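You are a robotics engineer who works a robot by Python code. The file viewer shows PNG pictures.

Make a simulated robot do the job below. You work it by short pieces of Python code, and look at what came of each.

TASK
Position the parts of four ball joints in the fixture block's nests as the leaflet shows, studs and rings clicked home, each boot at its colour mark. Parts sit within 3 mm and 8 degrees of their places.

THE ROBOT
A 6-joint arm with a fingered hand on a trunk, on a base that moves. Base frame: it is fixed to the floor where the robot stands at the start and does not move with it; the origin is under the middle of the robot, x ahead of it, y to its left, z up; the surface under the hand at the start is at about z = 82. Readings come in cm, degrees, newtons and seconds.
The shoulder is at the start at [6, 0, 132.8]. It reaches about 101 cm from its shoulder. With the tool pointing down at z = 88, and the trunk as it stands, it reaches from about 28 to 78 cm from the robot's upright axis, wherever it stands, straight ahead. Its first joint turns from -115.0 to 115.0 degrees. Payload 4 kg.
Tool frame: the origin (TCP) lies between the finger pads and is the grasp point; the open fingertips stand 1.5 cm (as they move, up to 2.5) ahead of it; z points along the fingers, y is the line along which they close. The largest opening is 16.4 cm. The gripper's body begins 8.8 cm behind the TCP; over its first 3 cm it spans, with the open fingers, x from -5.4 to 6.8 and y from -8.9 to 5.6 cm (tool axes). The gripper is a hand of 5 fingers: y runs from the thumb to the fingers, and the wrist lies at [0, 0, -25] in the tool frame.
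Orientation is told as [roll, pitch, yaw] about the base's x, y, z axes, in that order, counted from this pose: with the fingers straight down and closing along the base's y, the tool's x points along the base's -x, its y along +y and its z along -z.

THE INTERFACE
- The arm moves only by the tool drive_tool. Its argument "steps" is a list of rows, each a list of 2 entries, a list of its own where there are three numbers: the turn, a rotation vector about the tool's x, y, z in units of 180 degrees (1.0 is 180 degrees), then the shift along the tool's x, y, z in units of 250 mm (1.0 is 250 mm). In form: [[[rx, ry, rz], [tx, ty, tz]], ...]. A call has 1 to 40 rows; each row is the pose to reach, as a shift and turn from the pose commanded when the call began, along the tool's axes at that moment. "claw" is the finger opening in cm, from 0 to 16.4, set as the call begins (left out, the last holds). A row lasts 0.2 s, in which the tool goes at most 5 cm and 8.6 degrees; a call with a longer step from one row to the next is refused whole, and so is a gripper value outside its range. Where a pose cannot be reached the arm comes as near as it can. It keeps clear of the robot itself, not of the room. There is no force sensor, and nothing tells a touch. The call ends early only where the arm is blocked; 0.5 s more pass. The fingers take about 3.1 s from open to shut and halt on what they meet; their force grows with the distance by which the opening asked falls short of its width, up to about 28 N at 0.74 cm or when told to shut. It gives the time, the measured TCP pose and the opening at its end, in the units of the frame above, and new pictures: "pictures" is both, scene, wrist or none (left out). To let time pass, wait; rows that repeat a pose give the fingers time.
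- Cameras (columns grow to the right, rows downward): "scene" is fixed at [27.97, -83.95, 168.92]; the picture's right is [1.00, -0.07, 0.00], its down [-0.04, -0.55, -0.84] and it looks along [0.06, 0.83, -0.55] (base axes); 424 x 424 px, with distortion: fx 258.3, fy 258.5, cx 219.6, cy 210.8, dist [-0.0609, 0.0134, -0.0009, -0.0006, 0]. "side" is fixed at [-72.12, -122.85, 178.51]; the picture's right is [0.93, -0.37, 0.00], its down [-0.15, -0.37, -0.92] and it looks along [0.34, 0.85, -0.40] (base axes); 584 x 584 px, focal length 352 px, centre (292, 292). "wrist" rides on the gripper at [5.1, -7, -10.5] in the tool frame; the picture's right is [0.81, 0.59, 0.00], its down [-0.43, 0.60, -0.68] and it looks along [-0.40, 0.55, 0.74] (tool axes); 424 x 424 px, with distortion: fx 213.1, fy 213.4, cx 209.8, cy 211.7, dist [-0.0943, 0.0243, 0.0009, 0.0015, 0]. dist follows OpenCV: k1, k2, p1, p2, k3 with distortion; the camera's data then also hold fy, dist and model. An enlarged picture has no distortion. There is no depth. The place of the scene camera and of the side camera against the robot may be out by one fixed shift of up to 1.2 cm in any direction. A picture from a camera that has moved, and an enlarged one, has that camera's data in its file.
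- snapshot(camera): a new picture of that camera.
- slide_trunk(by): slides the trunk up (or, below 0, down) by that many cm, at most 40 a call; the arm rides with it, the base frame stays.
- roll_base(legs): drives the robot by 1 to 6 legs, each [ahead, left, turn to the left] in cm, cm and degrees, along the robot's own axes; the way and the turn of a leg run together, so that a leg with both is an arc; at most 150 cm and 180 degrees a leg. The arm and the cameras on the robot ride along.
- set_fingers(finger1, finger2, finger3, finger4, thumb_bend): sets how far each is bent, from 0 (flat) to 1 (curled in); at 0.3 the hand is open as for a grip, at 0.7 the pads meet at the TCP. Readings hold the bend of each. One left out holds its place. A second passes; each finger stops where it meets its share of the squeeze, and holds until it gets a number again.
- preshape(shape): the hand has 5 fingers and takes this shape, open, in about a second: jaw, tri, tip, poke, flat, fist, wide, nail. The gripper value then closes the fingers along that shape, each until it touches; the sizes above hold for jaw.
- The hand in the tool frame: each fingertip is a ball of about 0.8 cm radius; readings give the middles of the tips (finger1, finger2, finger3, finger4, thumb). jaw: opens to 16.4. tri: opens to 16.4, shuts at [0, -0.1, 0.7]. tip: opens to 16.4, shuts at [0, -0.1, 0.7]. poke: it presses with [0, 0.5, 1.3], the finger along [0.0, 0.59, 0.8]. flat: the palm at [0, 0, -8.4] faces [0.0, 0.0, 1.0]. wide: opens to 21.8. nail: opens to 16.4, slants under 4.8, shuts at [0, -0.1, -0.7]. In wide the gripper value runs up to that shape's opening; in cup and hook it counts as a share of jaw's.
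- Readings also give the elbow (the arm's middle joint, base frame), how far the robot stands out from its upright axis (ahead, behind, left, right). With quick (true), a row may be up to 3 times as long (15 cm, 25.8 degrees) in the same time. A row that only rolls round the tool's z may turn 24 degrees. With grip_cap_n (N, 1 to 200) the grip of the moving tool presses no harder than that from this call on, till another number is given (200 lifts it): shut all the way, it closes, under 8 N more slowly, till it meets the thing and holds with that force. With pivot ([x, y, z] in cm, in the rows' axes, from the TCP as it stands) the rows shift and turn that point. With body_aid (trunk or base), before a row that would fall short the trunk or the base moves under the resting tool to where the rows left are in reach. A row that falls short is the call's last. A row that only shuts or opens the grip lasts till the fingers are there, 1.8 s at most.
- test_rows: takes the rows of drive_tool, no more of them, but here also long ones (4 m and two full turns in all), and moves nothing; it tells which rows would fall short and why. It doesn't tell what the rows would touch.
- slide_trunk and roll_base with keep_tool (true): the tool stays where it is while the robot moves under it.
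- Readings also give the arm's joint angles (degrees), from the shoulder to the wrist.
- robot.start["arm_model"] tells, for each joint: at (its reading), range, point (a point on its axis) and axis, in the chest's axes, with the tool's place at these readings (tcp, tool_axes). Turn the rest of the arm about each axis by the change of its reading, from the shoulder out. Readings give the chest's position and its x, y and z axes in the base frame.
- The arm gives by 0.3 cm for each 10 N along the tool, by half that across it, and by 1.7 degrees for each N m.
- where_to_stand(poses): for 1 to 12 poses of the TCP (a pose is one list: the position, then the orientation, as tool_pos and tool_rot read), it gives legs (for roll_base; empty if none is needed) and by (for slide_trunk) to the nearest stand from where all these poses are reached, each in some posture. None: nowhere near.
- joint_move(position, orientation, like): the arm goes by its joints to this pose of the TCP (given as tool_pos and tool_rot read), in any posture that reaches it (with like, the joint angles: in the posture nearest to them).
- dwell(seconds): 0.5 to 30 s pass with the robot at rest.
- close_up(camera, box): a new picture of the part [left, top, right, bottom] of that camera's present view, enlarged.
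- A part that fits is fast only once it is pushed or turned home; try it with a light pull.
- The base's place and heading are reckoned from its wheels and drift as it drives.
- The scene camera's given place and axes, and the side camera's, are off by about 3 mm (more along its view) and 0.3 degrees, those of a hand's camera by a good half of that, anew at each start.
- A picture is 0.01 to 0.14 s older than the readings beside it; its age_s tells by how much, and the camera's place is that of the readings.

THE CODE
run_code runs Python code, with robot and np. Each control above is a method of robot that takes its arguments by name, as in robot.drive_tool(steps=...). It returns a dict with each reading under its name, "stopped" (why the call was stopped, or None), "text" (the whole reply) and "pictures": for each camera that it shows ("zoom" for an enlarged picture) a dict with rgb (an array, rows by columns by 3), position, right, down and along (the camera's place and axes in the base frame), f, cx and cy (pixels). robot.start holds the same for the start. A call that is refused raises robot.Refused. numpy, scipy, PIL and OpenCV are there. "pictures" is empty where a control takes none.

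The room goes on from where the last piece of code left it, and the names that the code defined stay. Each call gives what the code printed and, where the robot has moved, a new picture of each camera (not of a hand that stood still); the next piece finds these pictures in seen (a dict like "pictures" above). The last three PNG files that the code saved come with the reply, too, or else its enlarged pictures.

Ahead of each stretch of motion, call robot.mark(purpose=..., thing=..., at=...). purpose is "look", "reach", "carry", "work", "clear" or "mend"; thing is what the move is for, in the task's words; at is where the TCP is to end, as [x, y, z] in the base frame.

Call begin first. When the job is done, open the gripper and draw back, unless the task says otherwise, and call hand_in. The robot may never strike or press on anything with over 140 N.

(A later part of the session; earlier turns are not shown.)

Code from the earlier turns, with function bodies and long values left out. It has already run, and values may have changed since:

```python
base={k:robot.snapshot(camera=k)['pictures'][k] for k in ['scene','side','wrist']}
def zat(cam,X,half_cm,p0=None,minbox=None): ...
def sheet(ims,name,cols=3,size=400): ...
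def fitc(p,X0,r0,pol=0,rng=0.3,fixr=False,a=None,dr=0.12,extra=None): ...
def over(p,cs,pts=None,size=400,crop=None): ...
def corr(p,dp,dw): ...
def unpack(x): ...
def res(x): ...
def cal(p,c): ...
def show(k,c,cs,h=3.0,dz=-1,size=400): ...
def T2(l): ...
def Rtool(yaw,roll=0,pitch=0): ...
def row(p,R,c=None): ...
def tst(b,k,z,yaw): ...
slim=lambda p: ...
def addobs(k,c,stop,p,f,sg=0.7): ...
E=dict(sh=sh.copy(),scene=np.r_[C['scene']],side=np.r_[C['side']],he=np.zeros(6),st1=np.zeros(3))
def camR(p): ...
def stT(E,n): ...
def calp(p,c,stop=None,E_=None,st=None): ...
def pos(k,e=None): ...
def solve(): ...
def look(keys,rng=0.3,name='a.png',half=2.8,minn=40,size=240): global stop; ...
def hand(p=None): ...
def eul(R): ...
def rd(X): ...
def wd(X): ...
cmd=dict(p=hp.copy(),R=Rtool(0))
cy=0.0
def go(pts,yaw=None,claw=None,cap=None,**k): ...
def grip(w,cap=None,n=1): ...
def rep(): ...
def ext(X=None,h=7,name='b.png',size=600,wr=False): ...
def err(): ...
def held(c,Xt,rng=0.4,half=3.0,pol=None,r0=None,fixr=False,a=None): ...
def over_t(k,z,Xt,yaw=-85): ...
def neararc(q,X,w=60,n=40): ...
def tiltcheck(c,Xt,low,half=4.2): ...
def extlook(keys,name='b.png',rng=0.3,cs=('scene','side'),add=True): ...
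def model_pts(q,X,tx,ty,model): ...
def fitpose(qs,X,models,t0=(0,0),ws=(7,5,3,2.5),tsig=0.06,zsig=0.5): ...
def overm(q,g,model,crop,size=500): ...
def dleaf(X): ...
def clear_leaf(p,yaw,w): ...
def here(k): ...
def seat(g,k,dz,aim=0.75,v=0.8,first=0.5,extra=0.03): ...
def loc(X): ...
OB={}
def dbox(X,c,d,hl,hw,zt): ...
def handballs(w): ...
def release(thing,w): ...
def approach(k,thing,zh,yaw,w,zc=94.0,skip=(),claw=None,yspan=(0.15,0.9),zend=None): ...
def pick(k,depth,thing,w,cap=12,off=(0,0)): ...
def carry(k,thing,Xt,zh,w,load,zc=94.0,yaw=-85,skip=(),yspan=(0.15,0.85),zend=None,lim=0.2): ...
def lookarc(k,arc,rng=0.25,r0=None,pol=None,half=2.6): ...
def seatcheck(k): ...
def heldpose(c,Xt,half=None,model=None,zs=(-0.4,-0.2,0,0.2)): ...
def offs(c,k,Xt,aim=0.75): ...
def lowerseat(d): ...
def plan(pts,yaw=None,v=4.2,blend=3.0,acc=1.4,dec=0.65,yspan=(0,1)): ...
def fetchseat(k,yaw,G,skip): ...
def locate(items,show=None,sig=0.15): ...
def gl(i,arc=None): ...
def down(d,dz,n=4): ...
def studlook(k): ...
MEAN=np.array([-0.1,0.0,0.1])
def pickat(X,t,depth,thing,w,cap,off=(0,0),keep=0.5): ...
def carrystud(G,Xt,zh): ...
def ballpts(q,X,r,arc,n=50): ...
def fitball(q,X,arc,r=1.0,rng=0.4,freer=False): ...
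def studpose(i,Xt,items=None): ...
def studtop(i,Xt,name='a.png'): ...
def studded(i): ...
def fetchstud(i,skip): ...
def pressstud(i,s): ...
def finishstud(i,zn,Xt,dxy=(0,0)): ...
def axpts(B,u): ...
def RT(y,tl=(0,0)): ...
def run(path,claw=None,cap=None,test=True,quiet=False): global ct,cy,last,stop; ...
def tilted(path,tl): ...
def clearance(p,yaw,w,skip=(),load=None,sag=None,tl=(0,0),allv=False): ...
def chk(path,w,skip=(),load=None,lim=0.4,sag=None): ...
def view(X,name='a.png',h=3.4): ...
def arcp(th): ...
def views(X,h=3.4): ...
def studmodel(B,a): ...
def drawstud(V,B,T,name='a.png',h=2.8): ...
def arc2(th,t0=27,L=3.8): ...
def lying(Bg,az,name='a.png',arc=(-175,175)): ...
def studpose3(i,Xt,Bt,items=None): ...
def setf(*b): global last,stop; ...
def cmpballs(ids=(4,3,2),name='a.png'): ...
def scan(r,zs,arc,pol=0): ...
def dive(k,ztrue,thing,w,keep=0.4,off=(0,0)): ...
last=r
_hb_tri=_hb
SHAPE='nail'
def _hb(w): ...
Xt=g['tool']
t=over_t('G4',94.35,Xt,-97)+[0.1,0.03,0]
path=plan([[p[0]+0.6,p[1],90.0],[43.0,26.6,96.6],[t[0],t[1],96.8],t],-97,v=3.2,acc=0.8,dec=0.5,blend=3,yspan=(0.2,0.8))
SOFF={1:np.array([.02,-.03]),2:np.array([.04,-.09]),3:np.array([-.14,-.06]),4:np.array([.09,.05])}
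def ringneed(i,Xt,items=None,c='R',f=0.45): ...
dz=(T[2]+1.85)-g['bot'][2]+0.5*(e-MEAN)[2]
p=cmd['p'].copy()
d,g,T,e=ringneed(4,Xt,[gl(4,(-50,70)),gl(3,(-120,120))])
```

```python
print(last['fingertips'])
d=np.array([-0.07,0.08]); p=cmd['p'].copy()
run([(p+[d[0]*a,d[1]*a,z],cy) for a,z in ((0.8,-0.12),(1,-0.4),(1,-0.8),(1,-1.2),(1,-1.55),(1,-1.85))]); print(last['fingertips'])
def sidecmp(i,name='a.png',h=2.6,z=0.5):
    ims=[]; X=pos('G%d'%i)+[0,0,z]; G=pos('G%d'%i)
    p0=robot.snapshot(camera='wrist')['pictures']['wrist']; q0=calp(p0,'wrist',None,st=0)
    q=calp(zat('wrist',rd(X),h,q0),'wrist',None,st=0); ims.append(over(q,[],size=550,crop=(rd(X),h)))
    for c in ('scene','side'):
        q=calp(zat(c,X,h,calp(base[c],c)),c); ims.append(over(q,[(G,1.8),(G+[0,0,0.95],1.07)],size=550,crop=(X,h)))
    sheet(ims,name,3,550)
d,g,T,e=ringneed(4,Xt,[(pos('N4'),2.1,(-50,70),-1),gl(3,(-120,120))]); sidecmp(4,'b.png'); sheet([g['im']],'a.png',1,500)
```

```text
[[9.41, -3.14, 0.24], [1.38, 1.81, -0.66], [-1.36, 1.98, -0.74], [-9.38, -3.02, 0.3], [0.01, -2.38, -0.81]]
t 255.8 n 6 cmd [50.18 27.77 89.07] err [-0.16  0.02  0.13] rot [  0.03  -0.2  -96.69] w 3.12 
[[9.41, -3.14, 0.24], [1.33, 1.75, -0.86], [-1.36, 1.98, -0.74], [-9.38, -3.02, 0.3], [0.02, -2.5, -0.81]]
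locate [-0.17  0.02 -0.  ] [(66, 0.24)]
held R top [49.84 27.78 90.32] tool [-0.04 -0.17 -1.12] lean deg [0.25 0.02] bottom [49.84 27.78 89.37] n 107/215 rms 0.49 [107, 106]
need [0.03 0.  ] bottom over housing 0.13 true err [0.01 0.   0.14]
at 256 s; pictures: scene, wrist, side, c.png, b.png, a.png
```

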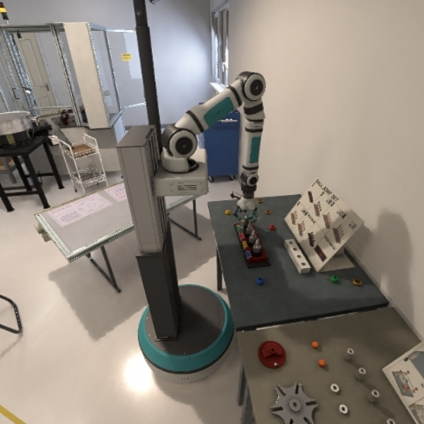

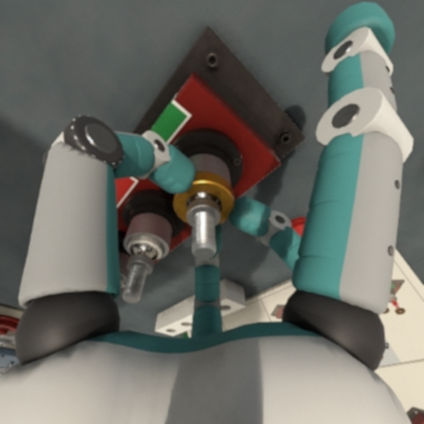

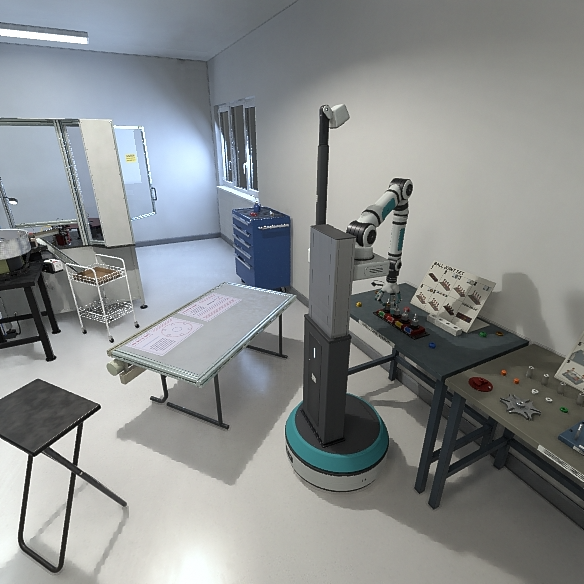

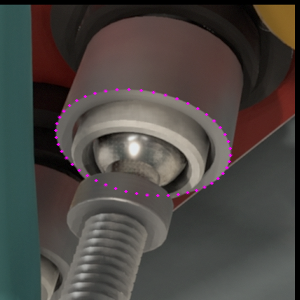

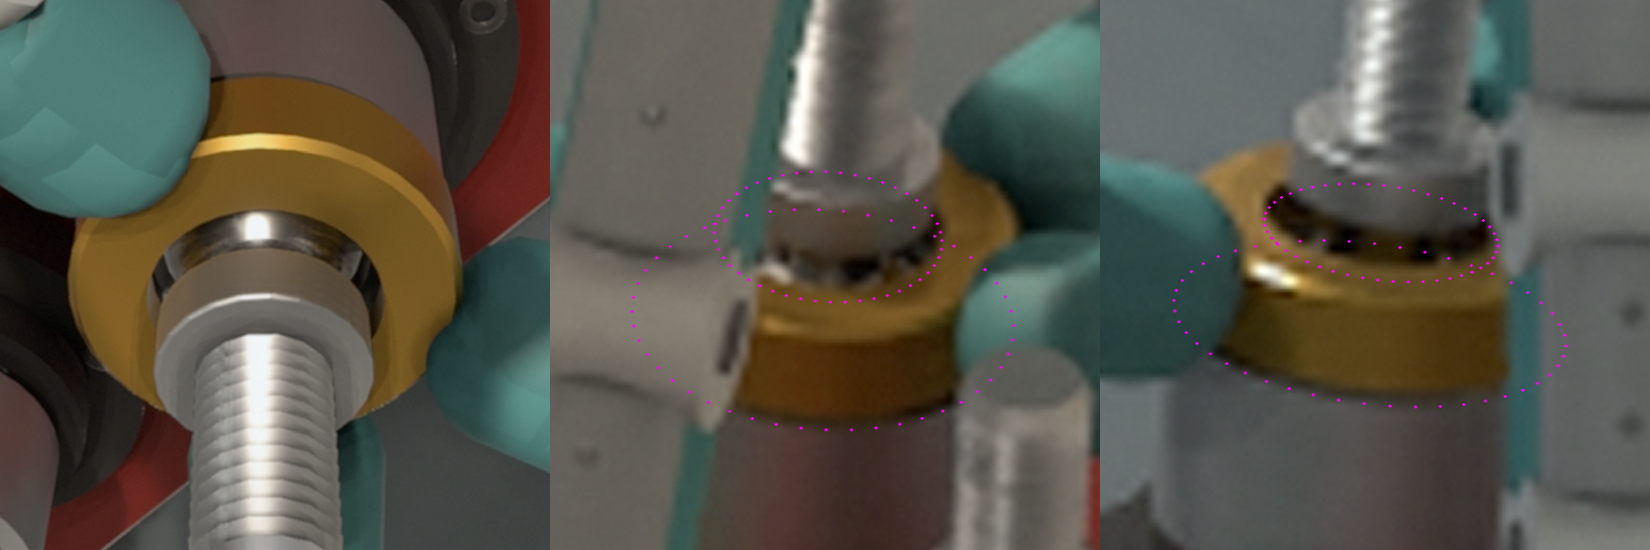

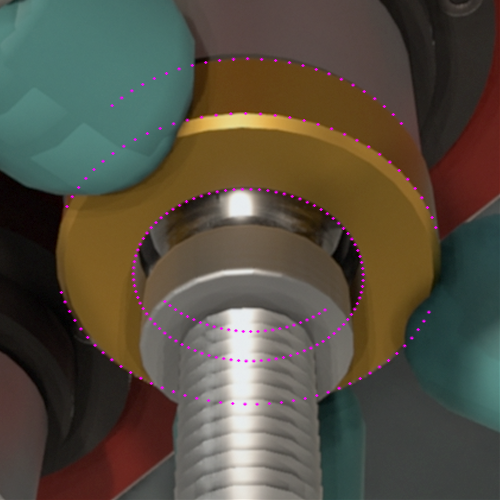

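```python
p=cmd['p'].copy(); robot.mark(purpose='work',thing='ring',at=(p-[0,0,0.15]).tolist())
run([(p+[0,0,z],cy) for z in (-0.02,-0.08,-0.3,-0.6,-0.85,-1.0)],0,200); print(last['fingertips'])
d,g,T,e=ringneed(4,g['tool'],[gl(3,(-120,120))]); sidecmp(4,'b.png'); sheet([g['im']],'a.png',1,500)
```

```text
t 257.1 n 6 cmd [50.18 27.77 88.07] err [-0.08  0.02  0.91] rot [  0.05  -0.22 -96.75] w 3.26 
[[9.02, -2.87, 0.49], [1.31, 1.73, -0.9], [-1.31, 1.85, -0.9], [-8.85, -2.89, 0.44], [-0.05, -2.41, -0.86]]
locate [-0.06  0.04  0.03] [(66, 0.26)]
held R top [49.94 27.76 90.23] tool [-0.05 -0.15 -1.26] lean deg [-0.22  0.09] bottom [49.94 27.76 89.28] n 103/215 rms 0.52 [103, 103]
need [0.04 0.04] bottom over housing 0.02 true err [-0.01 -0.02  0.88]
at 257 s; pictures: scene, wrist, side, c.png, b.png, a.png
```

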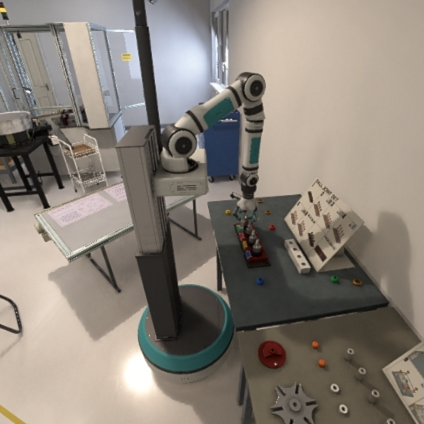

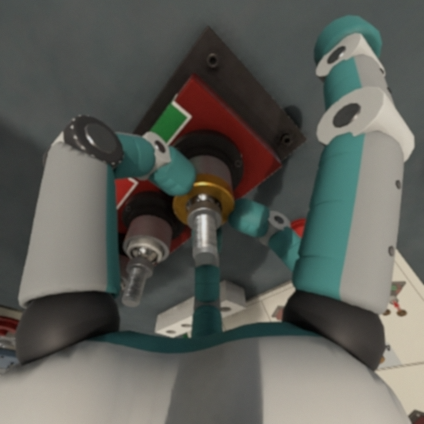

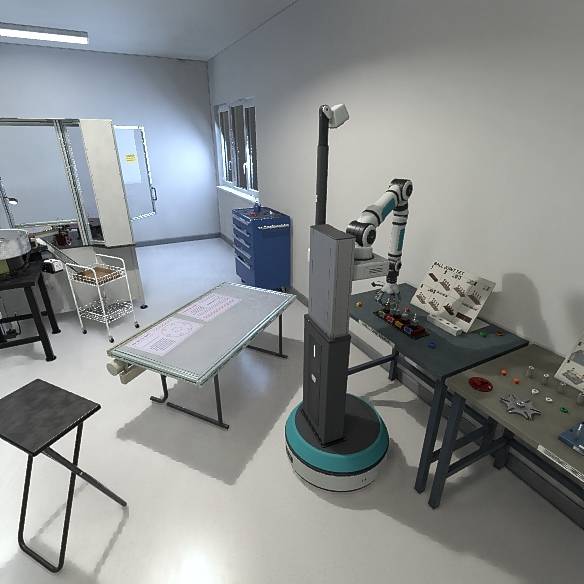

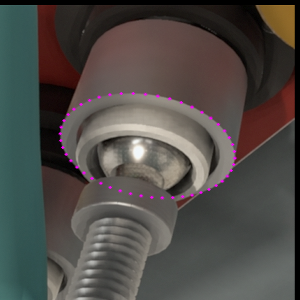

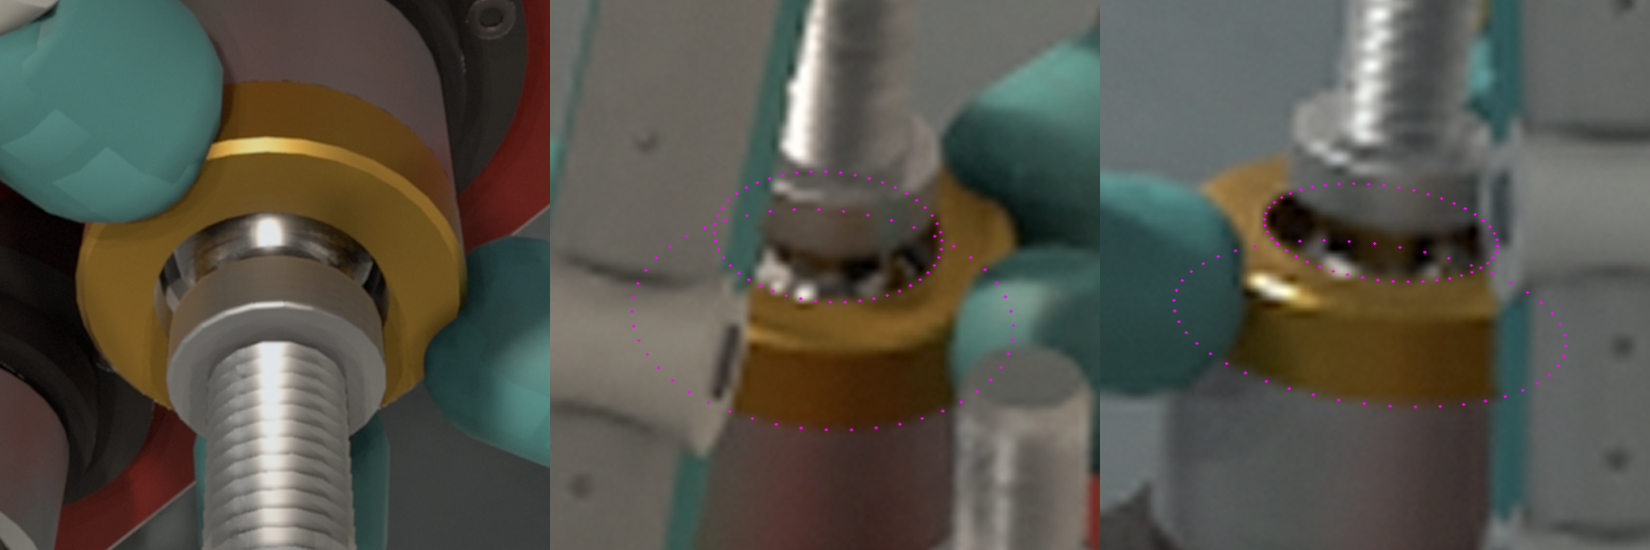

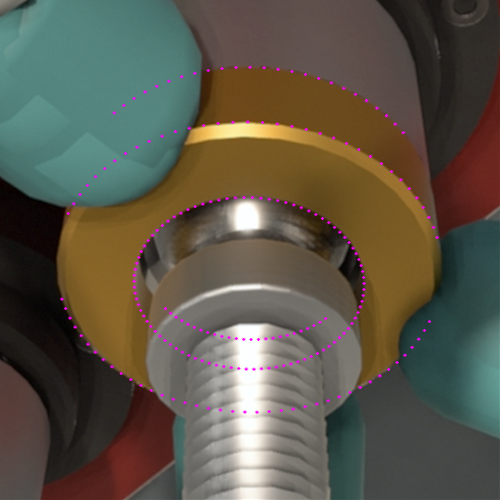

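```python
p=cmd['p'].copy(); zn=88.93
run([(np.r_[p[:2],z],cy) for z in (zn-0.25,zn+0.2,zn+0.45)],0,10); print(last['fingertips'])
d,g,T,e=ringneed(4,g['tool'],[gl(3,(-120,120))]); sidecmp(4,'b.png',h=3.4,z=-0.6)
```

```text
t 258.2 n 3 cmd [50.18 27.77 89.38] err [0.07 0.1  0.14] rot [ -0.06  -0.27 -96.61] w 3.01 
[[8.78, -2.76, 0.58], [1.32, 1.71, -0.82], [-1.32, 1.83, -0.69], [-8.83, -2.85, 0.5], [-0.03, -2.42, -0.78]]
locate [ 0.08 -0.01  0.07] [(49, 0.17)]
held R top [50.08 27.86 90.49] tool [-0.04 -0.16 -0.97] lean deg [-0.26  1.96] bottom [50.09 27.83 89.54] n 112/215 rms 0.43 [112, 112]
need [ 0.04 -0.09] bottom over housing 0.23 true err [-0.01  0.11  0.07]
at 258 s; pictures: scene, wrist, side, c.png, b.png
```

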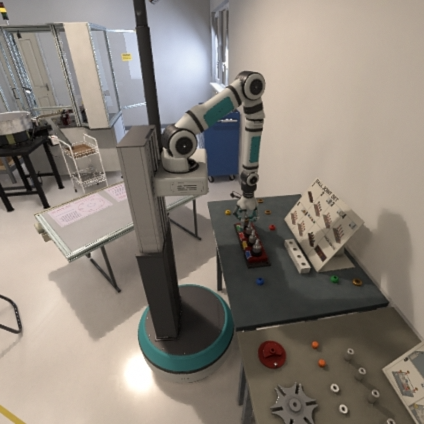

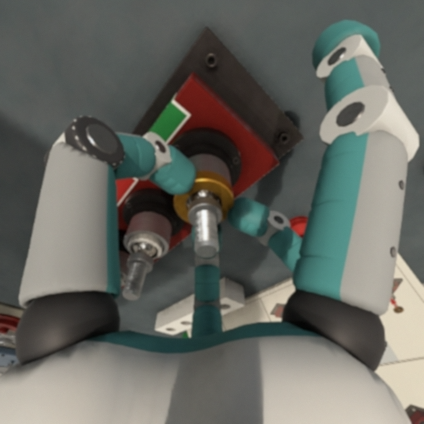

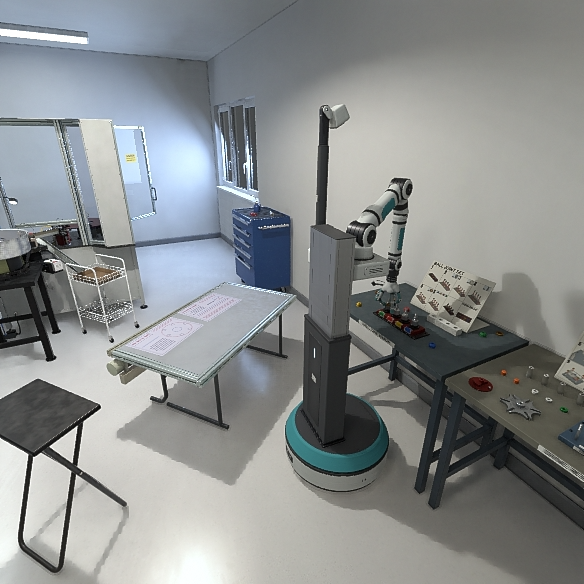

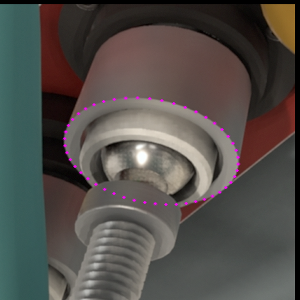

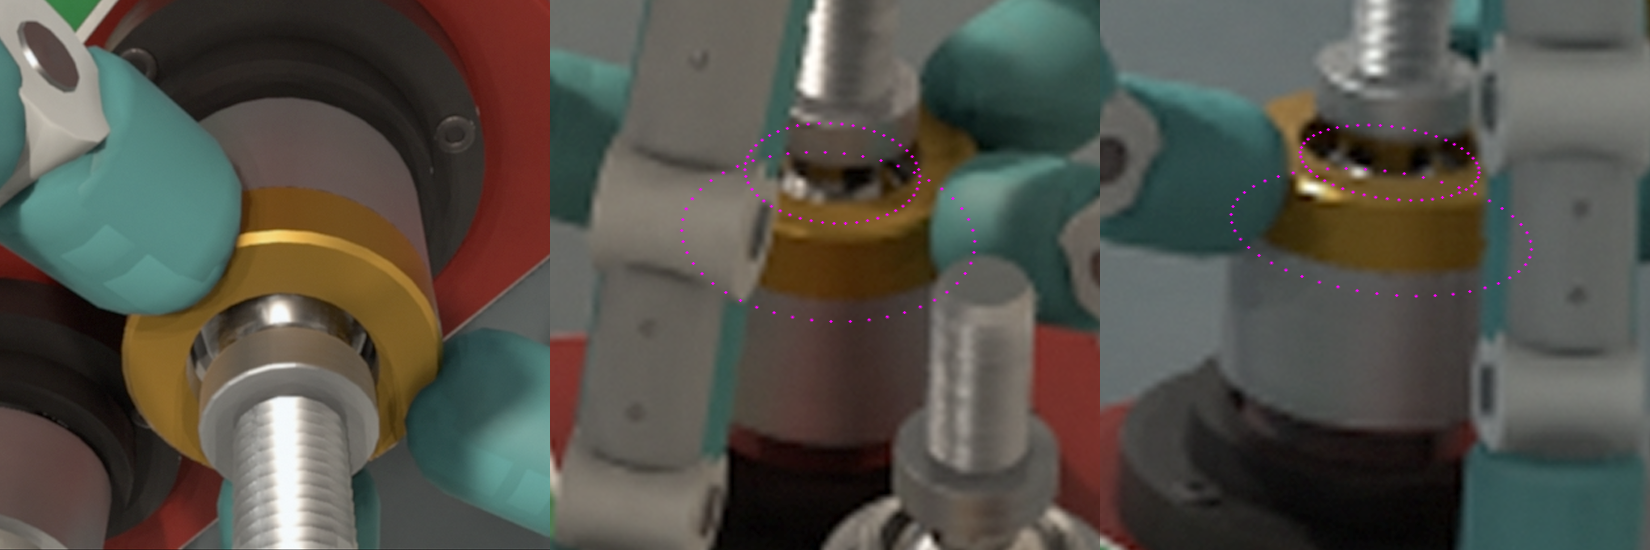

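```python
def ringed(i):
    n=E['pN%d'%i]; OB['G%d'%i]=[(*n,1.8,86,90.2),(*n,0.95,86,91.4),(*n,0.6,86,93.7)]
p=cmd['p'].copy(); print(clearance(p-[0,0,.4],cy,4.7,['G4','N4'],None,True,(0,0),True))
run([(np.r_[p[:2],z],cy) for z in (zn+0.2,zn+0.02)])
release('ring',4.6); ringed(4); print(last['fingertips'])
sidecmp(4,'b.png',h=3.4,z=0.6)
extlook(['R3','R2'],name='c.png',rng=0.6); solve(); print(pos('R3'),pos('R2'))
```

```text
[(1.51, 'G3'), (1.83, 'N3'), (2.16, 'block')]
t 258.9 n 2 cmd [50.18 27.77 88.95] err [-0.09 -0.04  0.28] rot [  0.08  -0.14 -96.76] w 2.99 
t 260.4 n 1 cmd [50.18 27.77 88.95] err [-0.11 -0.01  0.13] rot [ -0.07  -0.24 -96.66] w 4.76 
[[11.28, -3.61, -1.01], [1.78, 2.46, -0.69], [-1.93, 2.51, -0.72], [-11.09, -3.62, -0.99], [0.02, -3.11, -0.83]]
R3 scene d [-0.24  0.24] r 1.045 n 83 
R3 side d [-0.17  0.23] r 1.114 n 36 REJ
R2 scene d [-0. -0.] r 1.049 n 90 
R2 side d [0.38 0.3 ] r 1.052 n 17 REJ
[63.82 57.41 83.21] [65.94 44.19 83.21]
at 260 s; pictures: scene, wrist, side, b.png, c.png
```

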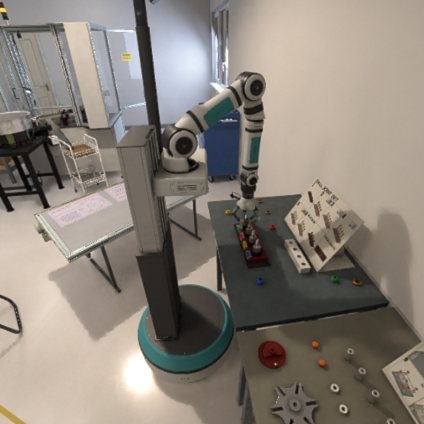

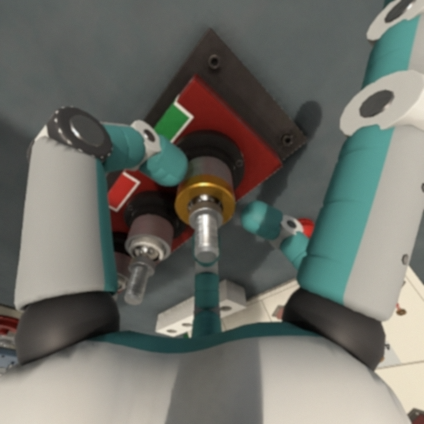

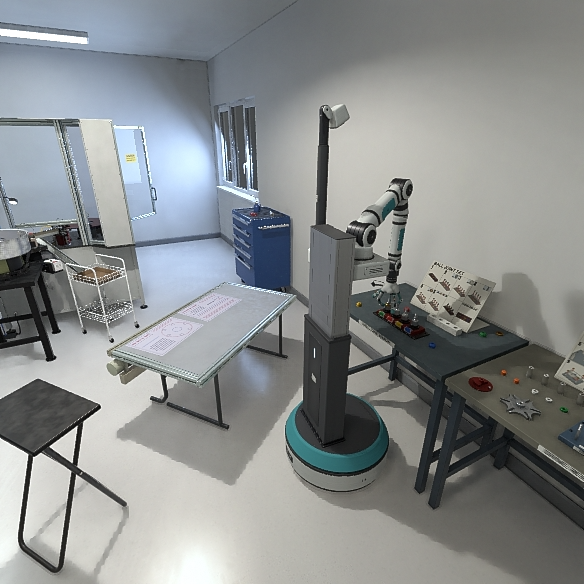

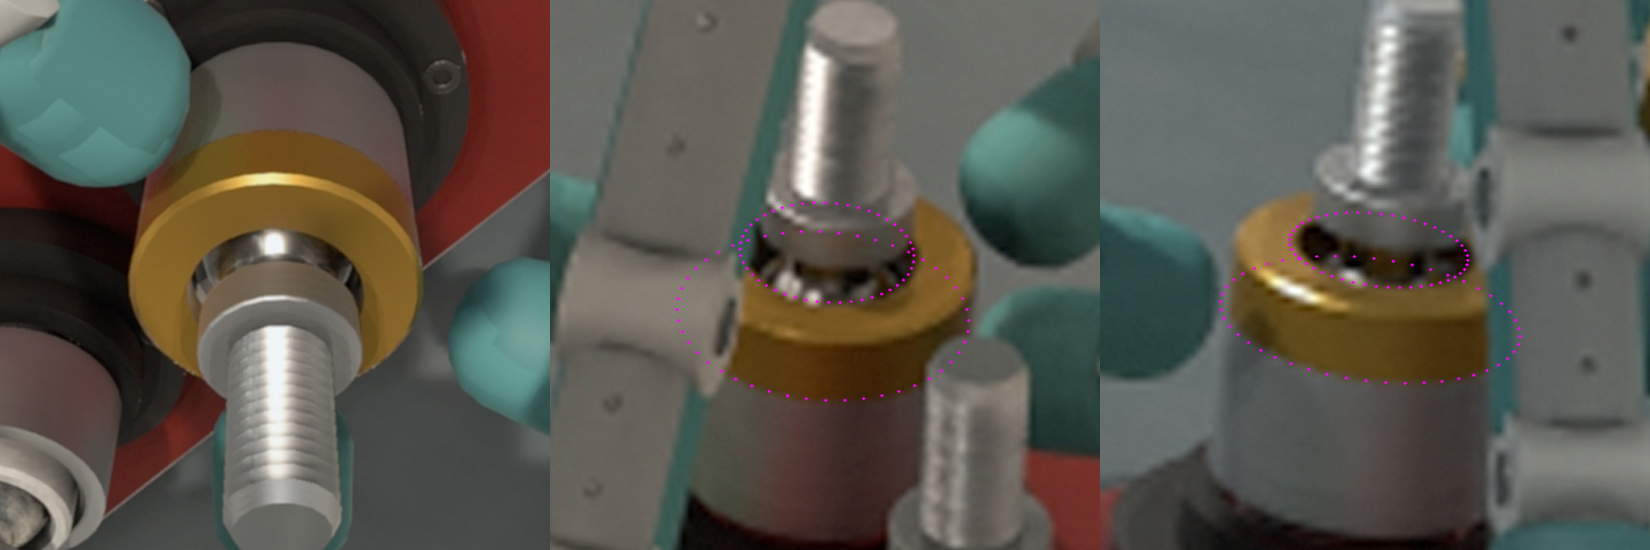

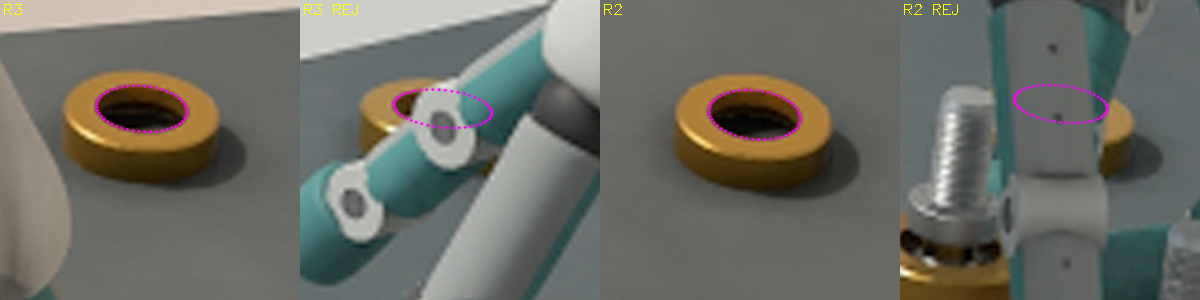

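```python
OB['R3']=[(*pos('R3')[:2],1.8,82.25,83.2)]
def toring(k,yaw,zc=96.0,zh=85.0,via=None):
    X=rd(pos(k)); X[:2]+=[0.1,0.03]; p=cmd['p'].copy()
    m=p+(X-p)*0.7
    path=chk(plan([[p[0],p[1],zc+0.5]]+(via or [[m[0],m[1],zc-1]])+[[X[0],X[1],zh+3],[X[0],X[1],zh]],yaw,yspan=(0.25,0.9),blend=3),4.7,())
    robot.mark(purpose='reach',thing='ring',at=[X[0],X[1],82.15]); run(path)
    look([k],rng=0.35); solve(); print(pos(k))
toring('R3',-85)
```

```text
least clearance (0.25, 'G4') at 0 of 15
Traceback (most recent call last):
  File "code138", line 8, in <module>
    toring('R3',-85)
    ~~~~~~^^^^^^^^^^
  File "code138", line 5, in toring
    path=chk(plan([[p[0],p[1],zc+0.5]]+(via or [[m[0],m[1],zc-1]])+[[X[0],X[1],zh+3],[X[0],X[1],zh]],yaw,yspan=(0.25,0.9),blend=3),4.7,())
  File "code67", line 33, in chk
    print('least clearance',min(c),'at',c.index(min(c))//3,'of',len(path)); assert min(c)[0]>=lim; return path
                                                                                   ^^^^^^^^^^^^^^
AssertionError
at 260 s; pictures: none, as the robot has not moved
```

```python
def toring(k,yaw,zc=96.0,zh=85.0,via=None,lim=0.1):
    X=rd(pos(k)); X[:2]+=[0.1,0.03]; p=cmd['p'].copy()
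    m=p+(X-p)*0.7
    path=chk(plan([[p[0],p[1],zc+0.5]]+(via or [[m[0],m[1],zc-1]])+[[X[0],X[1],zh+3],[X[0],X[1],zh]],yaw,yspan=(0.25,0.9),blend=3),4.7,(),None,lim)
    cl=[clearance(q,y,4.7) for q,y in path]; print(cl); assert min(cl[3:])[0]>0.6
    robot.mark(purpose='reach',thing='ring',at=[X[0],X[1],82.15]); run(path)
    look([k],rng=0.35); solve(); print(pos(k))
toring('R3',-85)
```

```text
least clearance (0.25, 'G4') at 0 of 15
[(0.31, 'G4'), (1.45, 'G4'), (2.54, 'G4'), (3.52, 'G3'), (2.89, 'G4'), (2.08, 'G4'), (4.75, 'G4'), (8.6, 'G4'), (10.29, 'R2'), (8.07, 'R3'), (6.32, 'R3'), (4.76, 'R3'), (3.32, 'R3'), (2.29, 'R3'), (1.89, 'R3')]
t 264.4 n 15 cmd [64.26 57.88 85.  ] err [-0.18 -0.2   0.37] rot [  0.24   0.01 -85.22] w 4.75 
R3 d [-0.21 -0.02] r 1.065 n 88 
[63.74 57.38 83.2 ]
at 264 s; pictures: scene, wrist, side, a.png
```

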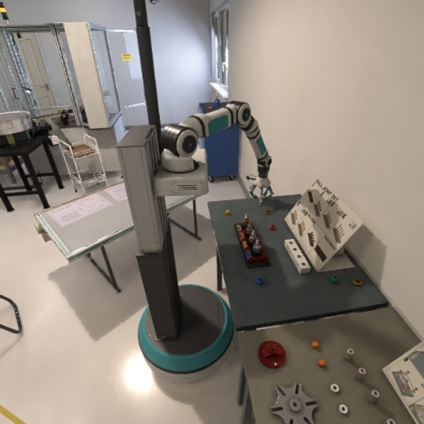

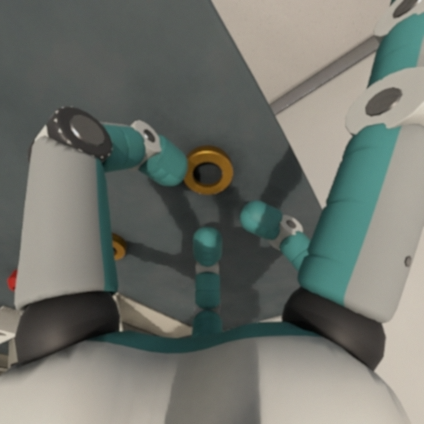

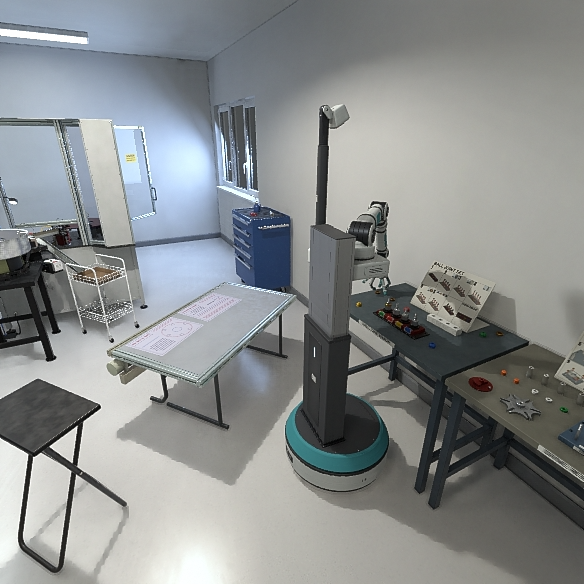

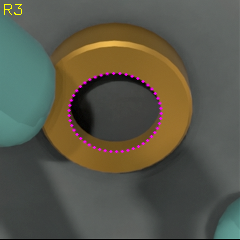

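```python
def takering(k):
    dive(k,82.12,'ring',None)
    hp,hR=hand(); g=heldpose('R',hR.T@(rd(pos(k))-hp),zs=(0,)); print(last['fingertips'])
    dz=min(0,-1.03-g['tool'][2]); dz=max(dz,-0.3); dxy=(g['X']-hp)[:2]; dxy=dxy*0.6 if np.linalg.norm(dxy)>0.15 else dxy*0
    if dz<-0.05 or abs(dxy).max()>0:
        p=cmd['p']+[dxy[0],dxy[1],dz]; r=run([(p,cy),(p,cy)],0,5,test=False)
    else: r=grip(0,cap=5)
    print(r['fingertips']); OB.pop(k,None)
    g=heldpose('R',g['tool'],zs=(-0.1,0,0.1)); sheet([g['im']],'a.png',1,500); return g
g=takering('R3')
```

```text
t 265.9 n 5 cmd [64.17 57.89 81.9 ] err [-0.02  0.01  0.18] rot [  0.24  -0.01 -85.23] w 4.74 
held R top [64.2  57.82 83.17] tool [-0.09  0.05 -1.1 ] lean deg [-0.05  0.03] bottom [64.2  57.82 82.22] n 197/215 rms 0.29 [197]
[[11.22, -3.6, -1.07], [1.78, 2.46, -0.69], [-1.8, 2.44, -0.69], [-11.27, -3.73, -1.16], [0.02, -3.11, -0.83]]
t 267.4 n 1 cmd [64.17 57.89 81.9 ] err [-0.27  0.05  0.24] rot [  0.13  -0.2  -85.24] w 3.27 
[[10.38, -3.41, -0.47], [1.33, 1.8, -0.82], [-1.22, 1.94, -0.81], [-10.66, -3.54, -0.59], [-0.03, -2.46, -0.87]]
held R top [63.72 57.82 83.29] tool [-0.11 -0.19 -1.15] lean deg [-0.39 -0.1 ] bottom [63.72 57.82 82.34] n 175/215 rms 0.25 [174, 172, 175]
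at 267 s; pictures: scene, wrist, side, a.png
```

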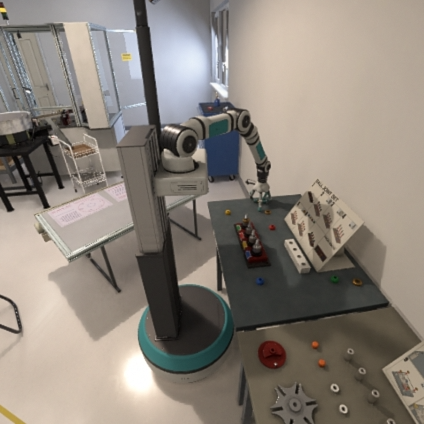

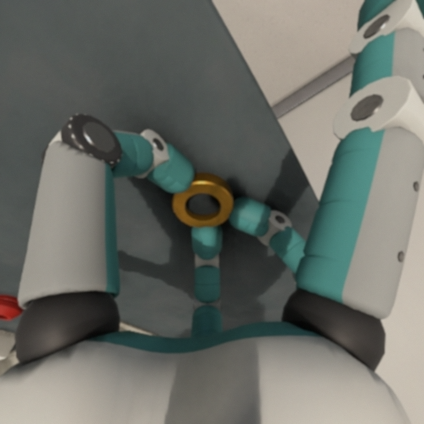

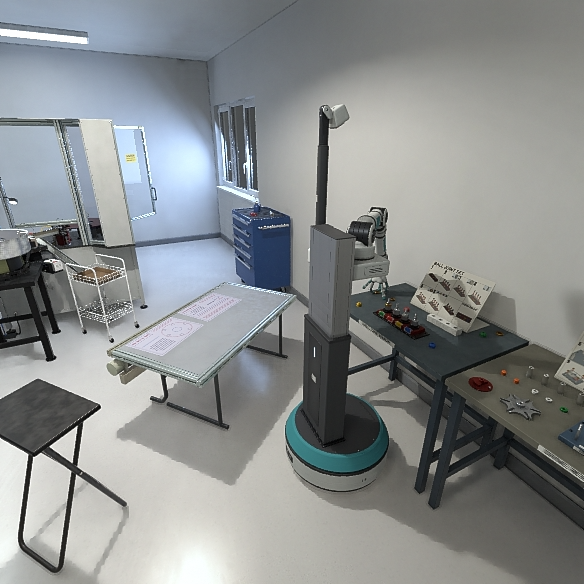

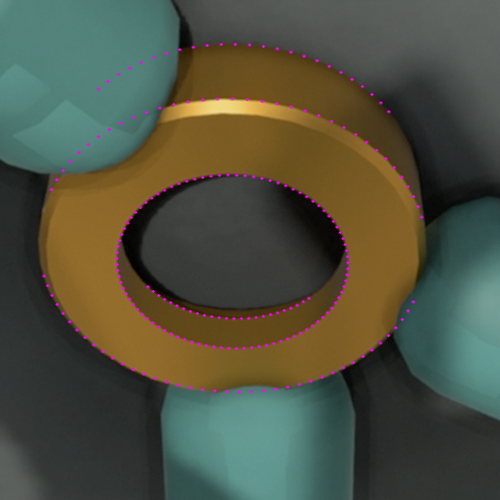

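```python
def carryring(i,Xt,yaw,zh=94.35,via=None,thing='ring',zend=89.2,load=(1.8,-0.6),w=3.2,zc=97.0):
    G='G%d'%i; t=over_t(G,zh-1.03-Xt[2],Xt,yaw)+[0.1,0.03,0]+np.r_[SOFF[i],0]; p=cmd['p'].copy(); m=p+(t-p)*0.45
    pts=[[p[0],p[1],p[2]+5.5]]+(via or [[m[0],m[1],zc]])+[[t[0],t[1],zc+0.3],t]
    path=plan(pts,yaw,v=3.6,acc=0.7,dec=0.5,blend=3,yspan=(0.15,0.8))
    chk(path,w,[G],load,0.2); print([clearance(q,y,w,(),load) for q,y in path])
    robot.mark(purpose='carry',thing=thing,at=[t[0],t[1],zend]); run(path); print(last['fingertips'])
Xt=g['tool']; carryring(3,Xt,-85)
d,g,T,e=ringneed(3,Xt,[gl(3,(-80,110)),gl(2,(-120,120))]); Xt=g['tool']; sheet([g['im']],'a.png',1,500); view(g['X']-[0,0,1.5],'b.png',4)
```

```text
least clearance (1.64, 'G2') at 19 of 20
[(2.23, 'R2'), (2.45, 'R2'), (3.32, 'R2'), (4.23, 'R2'), (5.52, 'R2'), (7.54, 'R2'), (9.16, 'R2'), (8.5, 'G4'), (6.45, 'G4'), (5.15, 'G4'), (3.75, 'G4'), (3.76, 'G3'), (2.02, 'G3'), (2.43, 'G3'), (2.41, 'G2'), (2.18, 'G2'), (2.29, 'G2'), (1.78, 'G3'), (0.99, 'G3'), (0.65, 'G3')]
t 271.9 n 20 cmd [50.79 20.78 94.47] err [-0.06  0.06  0.21] rot [  0.11  -0.08 -85.13] w 3.21 
[[9.31, -2.99, 0.33], [1.34, 1.85, -0.68], [-1.24, 1.99, -0.68], [-9.99, -3.14, -0.02], [-0.03, -2.46, -0.87]]
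locate [-0.03  0.1   0.14] [(46, 0.22), (27, 0.24)]
held R top [50.57 20.69 95.8 ] tool [-0.13 -0.17 -1.12] lean deg [0.12 0.36] bottom [50.57 20.69 94.85] n 144/215 rms 0.42 [144, 144]
need [-0.02  0.07] bottom over housing 5.48 true err [-0.02 -0.04  0.07]
at 272 s; pictures: scene, wrist, side, c.png, a.png, b.png
```

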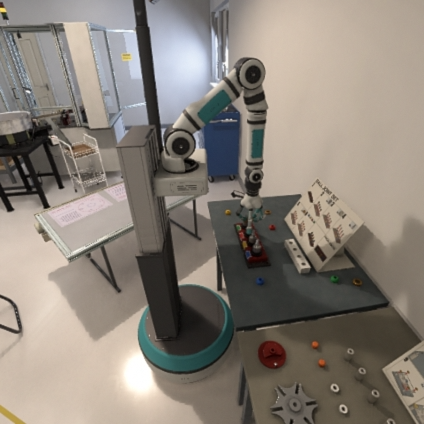

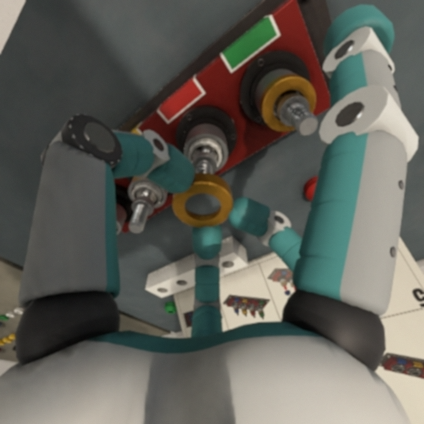

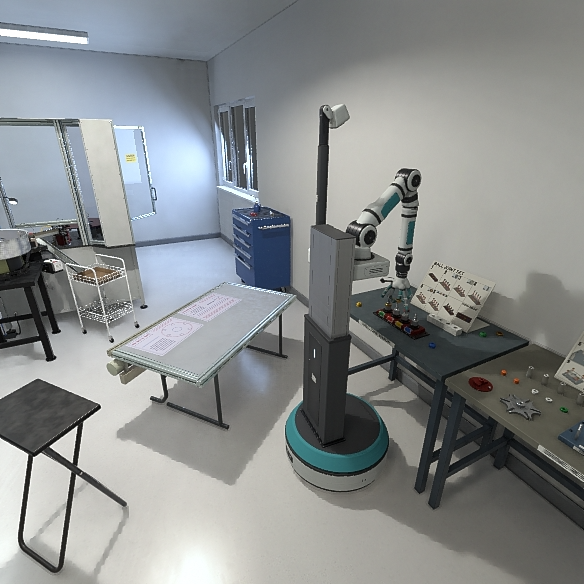

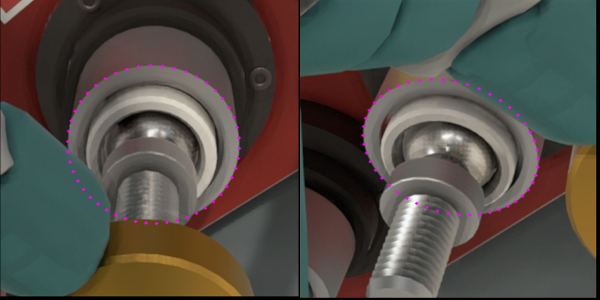

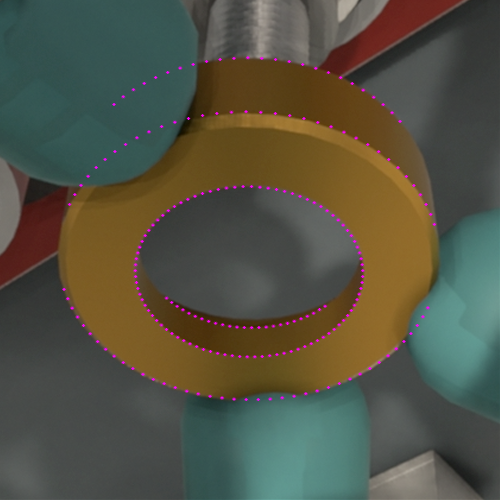

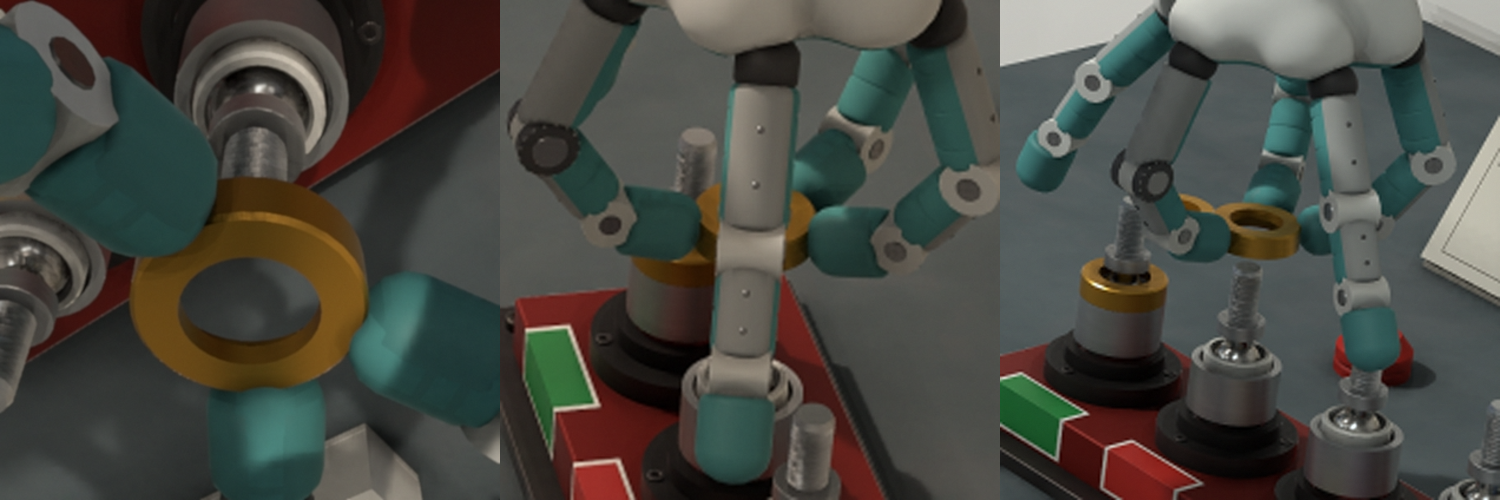

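```python
def lowerring(i,d,g,T,e,items):
    d=d+0.4*(e-MEAN)[:2]; dz=(T[2]+1.95)-g['bot'][2]+0.5*(e-MEAN)[2]; assert abs(d).max()<0.45
    p=cmd['p'].copy(); go([p+[d[0],d[1],-0.5],p+[d[0],d[1],dz]],v=1.0,blend=0.3,dec=0.3)
    t=locate(items,show='c.png'); hp,hR=hand(); T=rd(pos('G%d'%i))+t; M=hp+hR@(g['tool']+[0,0,0.3]); e=err()-t
    g2=heldpose('R',g['tool'],zs=(0,)); d=T[:2]+0.3*SOFF[i]-(0.7*M+0.3*g2['X'])[:2]; gap=M[2]-0.65-T[2]; print('need',d,'gap %.2f'%gap,'true err',e,last['fingertips'])
    d=d+0.3*(e-MEAN)[:2]; assert abs(d).max()<0.3; gap=gap-0.5*(e-MEAN)[2]+0.05; p=cmd['p'].copy()
    run([(p+[d[0]*a,d[1]*a,-z*gap],cy) for a,z in ((0.8,0.07),(1,0.22),(1,0.43),(1,0.65),(1,0.85),(1,1))]); print(last['fingertips'])
print([clearance(np.r_[cmd['p'][:2],z],cy,3.2,['G3','N3'],None,True,(0,0),True)[:2] for z in (91,89.1)])
lowerring(3,d,g,T,e,[gl(3,(-50,70)),gl(2,(-120,120))])
d,g,T,e=ringneed(3,Xt,[gl(2,(-120,120))]); sidecmp(3,'b.png'); sheet([g['im']],'a.png',1,500)
```

```text
[[(0.47, 'G4'), (0.78, 'G2')], [(0.09, 'G4'), (0.21, 'G2')]]
t 273.3 n 6 cmd [50.8  20.82 90.93] err [-0.05 -0.1   0.23] rot [  0.01  -0.11 -85.16] w 3.21 
locate [ 0.04 -0.01  0.  ] [(23, 0.16), (64, 0.25)]
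held R top [50.58 20.59 92.29] tool [-0.13 -0.17 -1.13] lean deg [0.38 0.37] bottom [50.58 20.58 91.34] n 125/215 rms 0.48 [125]
need [0.06 0.07] gap 2.10 true err [-0.09 -0.09  0.23] [[9.31, -2.99, 0.33], [1.34, 1.85, -0.68], [-1.24, 1.99, -0.68], [-9.99, -3.14, -0.02], [-0.03, -2.46, -0.87]]
t 274.9 n 6 cmd [50.86 20.87 88.85] err [0.03 0.06 0.27] rot [  0.05  -0.04 -85.09] w 3.15 
[[9.59, -3.18, 0.34], [1.25, 1.77, -0.82], [-1.37, 1.98, -0.78], [-9.99, -3.14, -0.02], [0.03, -2.58, -0.7]]
locate [ 0.07  0.09 -0.03] [(46, 0.18)]
held R top [50.68 20.78 90.32] tool [-0.13 -0.22 -1.2 ] lean deg [-0.19 -0.19] bottom [50.68 20.79 89.37] n 111/215 rms 0.62 [111, 111]
need [-0.03 -0.04] bottom over housing 0.17 true err [-0.04 -0.03  0.3 ]
at 275 s; pictures: scene, wrist, side, c.png, b.png, a.png
```

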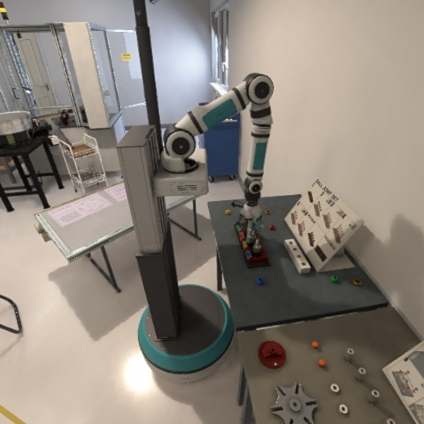

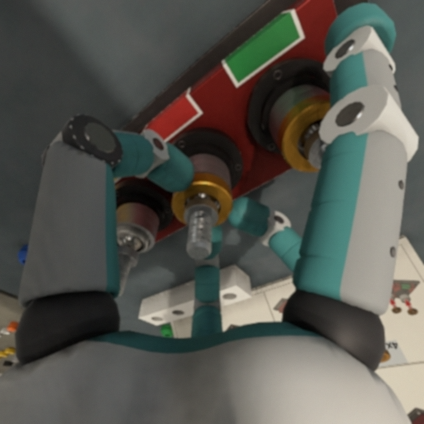

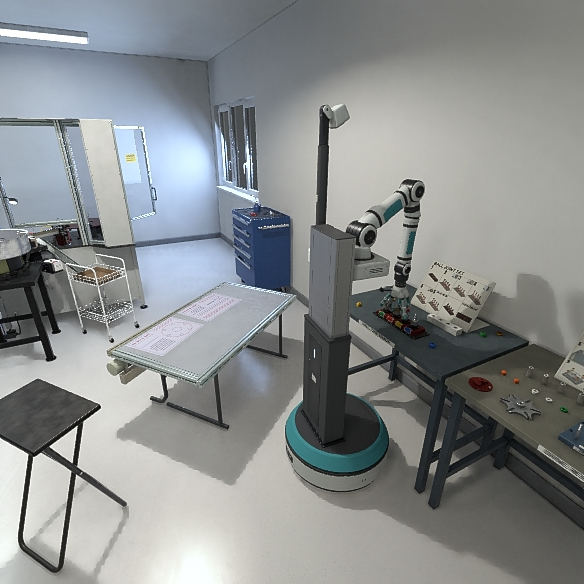

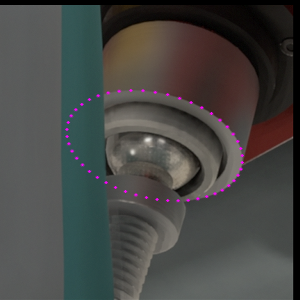

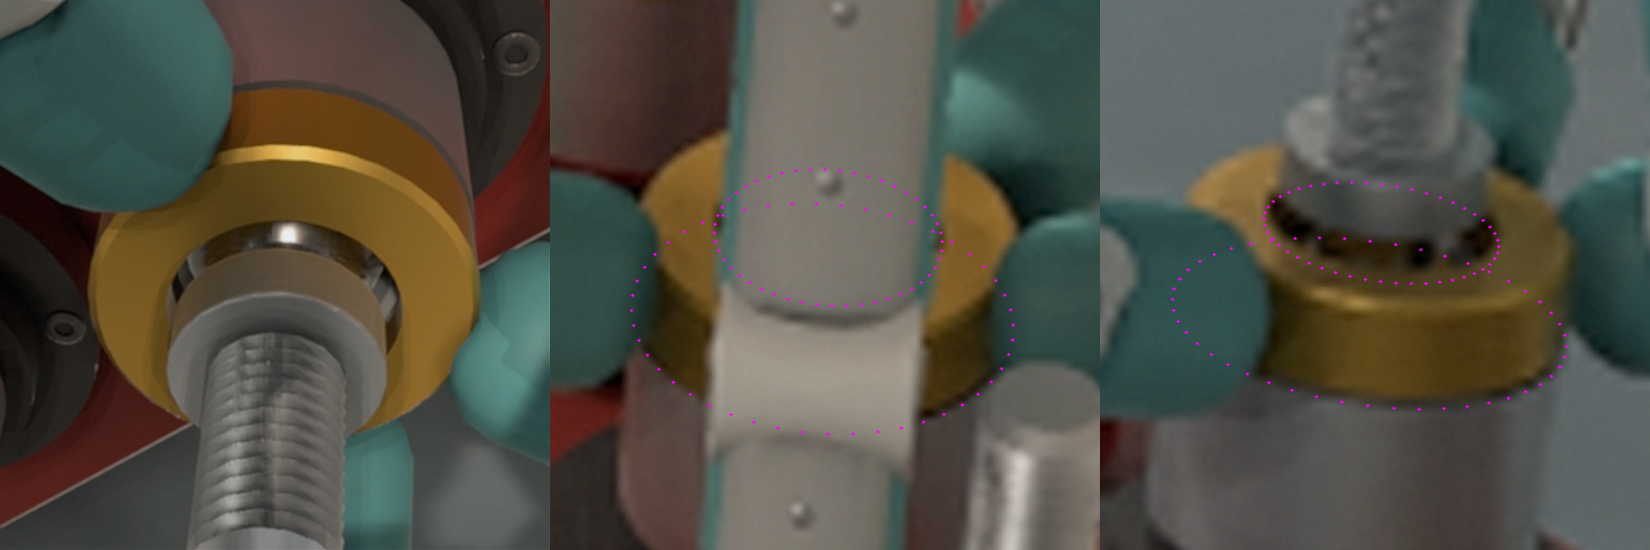

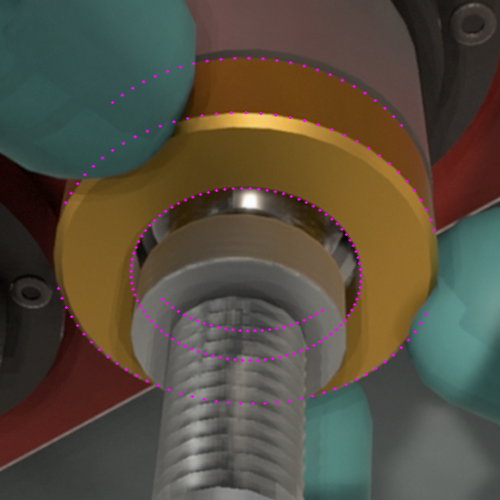

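```python
def pressring(i,g,T,e,items):
    p=cmd['p'].copy(); gap=g['bot'][2]-T[2]; D=gap+0.1+0.9-e[2]; robot.mark(purpose='work',thing='ring',at=(p-[0,0,gap]).tolist())
    run([(p+[0,0,-z*D],cy) for z in (0.02,0.08,0.3,0.6,0.85,1.0)],0,200); print(last['fingertips'])
    d,g,T,e=ringneed(i,g['tool'],items); sidecmp(i,'a.png'); return g,T,e
def pullring(i,g,e,items):
    p=cmd['p'].copy(); zn=p[2]+e[2]-0.02
    run([(np.r_[p[:2],z],cy) for z in (zn-0.25,zn+0.2,zn+0.48)],0,10); print(last['fingertips'])
    d,g,T,e=ringneed(i,g['tool'],items); sidecmp(i,'b.png',h=3.4,z=-0.6); return zn
it=[gl(2,(-120,120))]
g,T,e=pressring(3,g,T,e,it)
if g['bot'][2]-T[2]<0.08 and e[2]>0.65: zn=pullring(3,g,e,it)
```

```text
t 276.6 n 6 cmd [50.86 20.87 87.98] err [-0.12 -0.02  0.84] rot [  0.2   -0.11 -85.16] w 3.36 
[[9.07, -2.9, 0.52], [1.36, 1.63, -1.03], [-1.25, 1.83, -0.93], [-9.24, -3.04, 0.43], [0.05, -2.36, -1.0]]
locate [-0.07 -0.03  0.03] [(45, 0.2)]
held R top [50.53 20.72 90.27] tool [-0.11 -0.21 -1.46] lean deg [ 0.17 -0.34] bottom [50.53 20.73 89.32] n 114/215 rms 0.54 [105, 114]
need [-0.01 -0.1 ] bottom over housing 0.06 true err [-0.05  0.02  0.81]
t 278.4 n 3 cmd [50.86 20.87 89.24] err [-0.13 -0.12  0.07] rot [  0.08  -0.08 -85.2 ] w 3.12 
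[[8.87, -2.89, 0.54], [1.36, 1.72, -0.78], [-1.22, 1.84, -0.8], [-8.89, -2.86, 0.53], [0.06, -2.56, -0.77]]
locate [-0.12 -0.09  0.06] [(45, 0.11)]
held R top [50.53 20.63 90.58] tool [-0.1  -0.21 -1.26] lean deg [0.45 0.64] bottom [50.52 20.62 89.63] n 113/215 rms 0.50 [113, 108]
need [-0.06 -0.07] bottom over housing 0.34 true err [-0.01 -0.03  0.01]
at 279 s; pictures: scene, wrist, side, a.png, c.png, b.png
```

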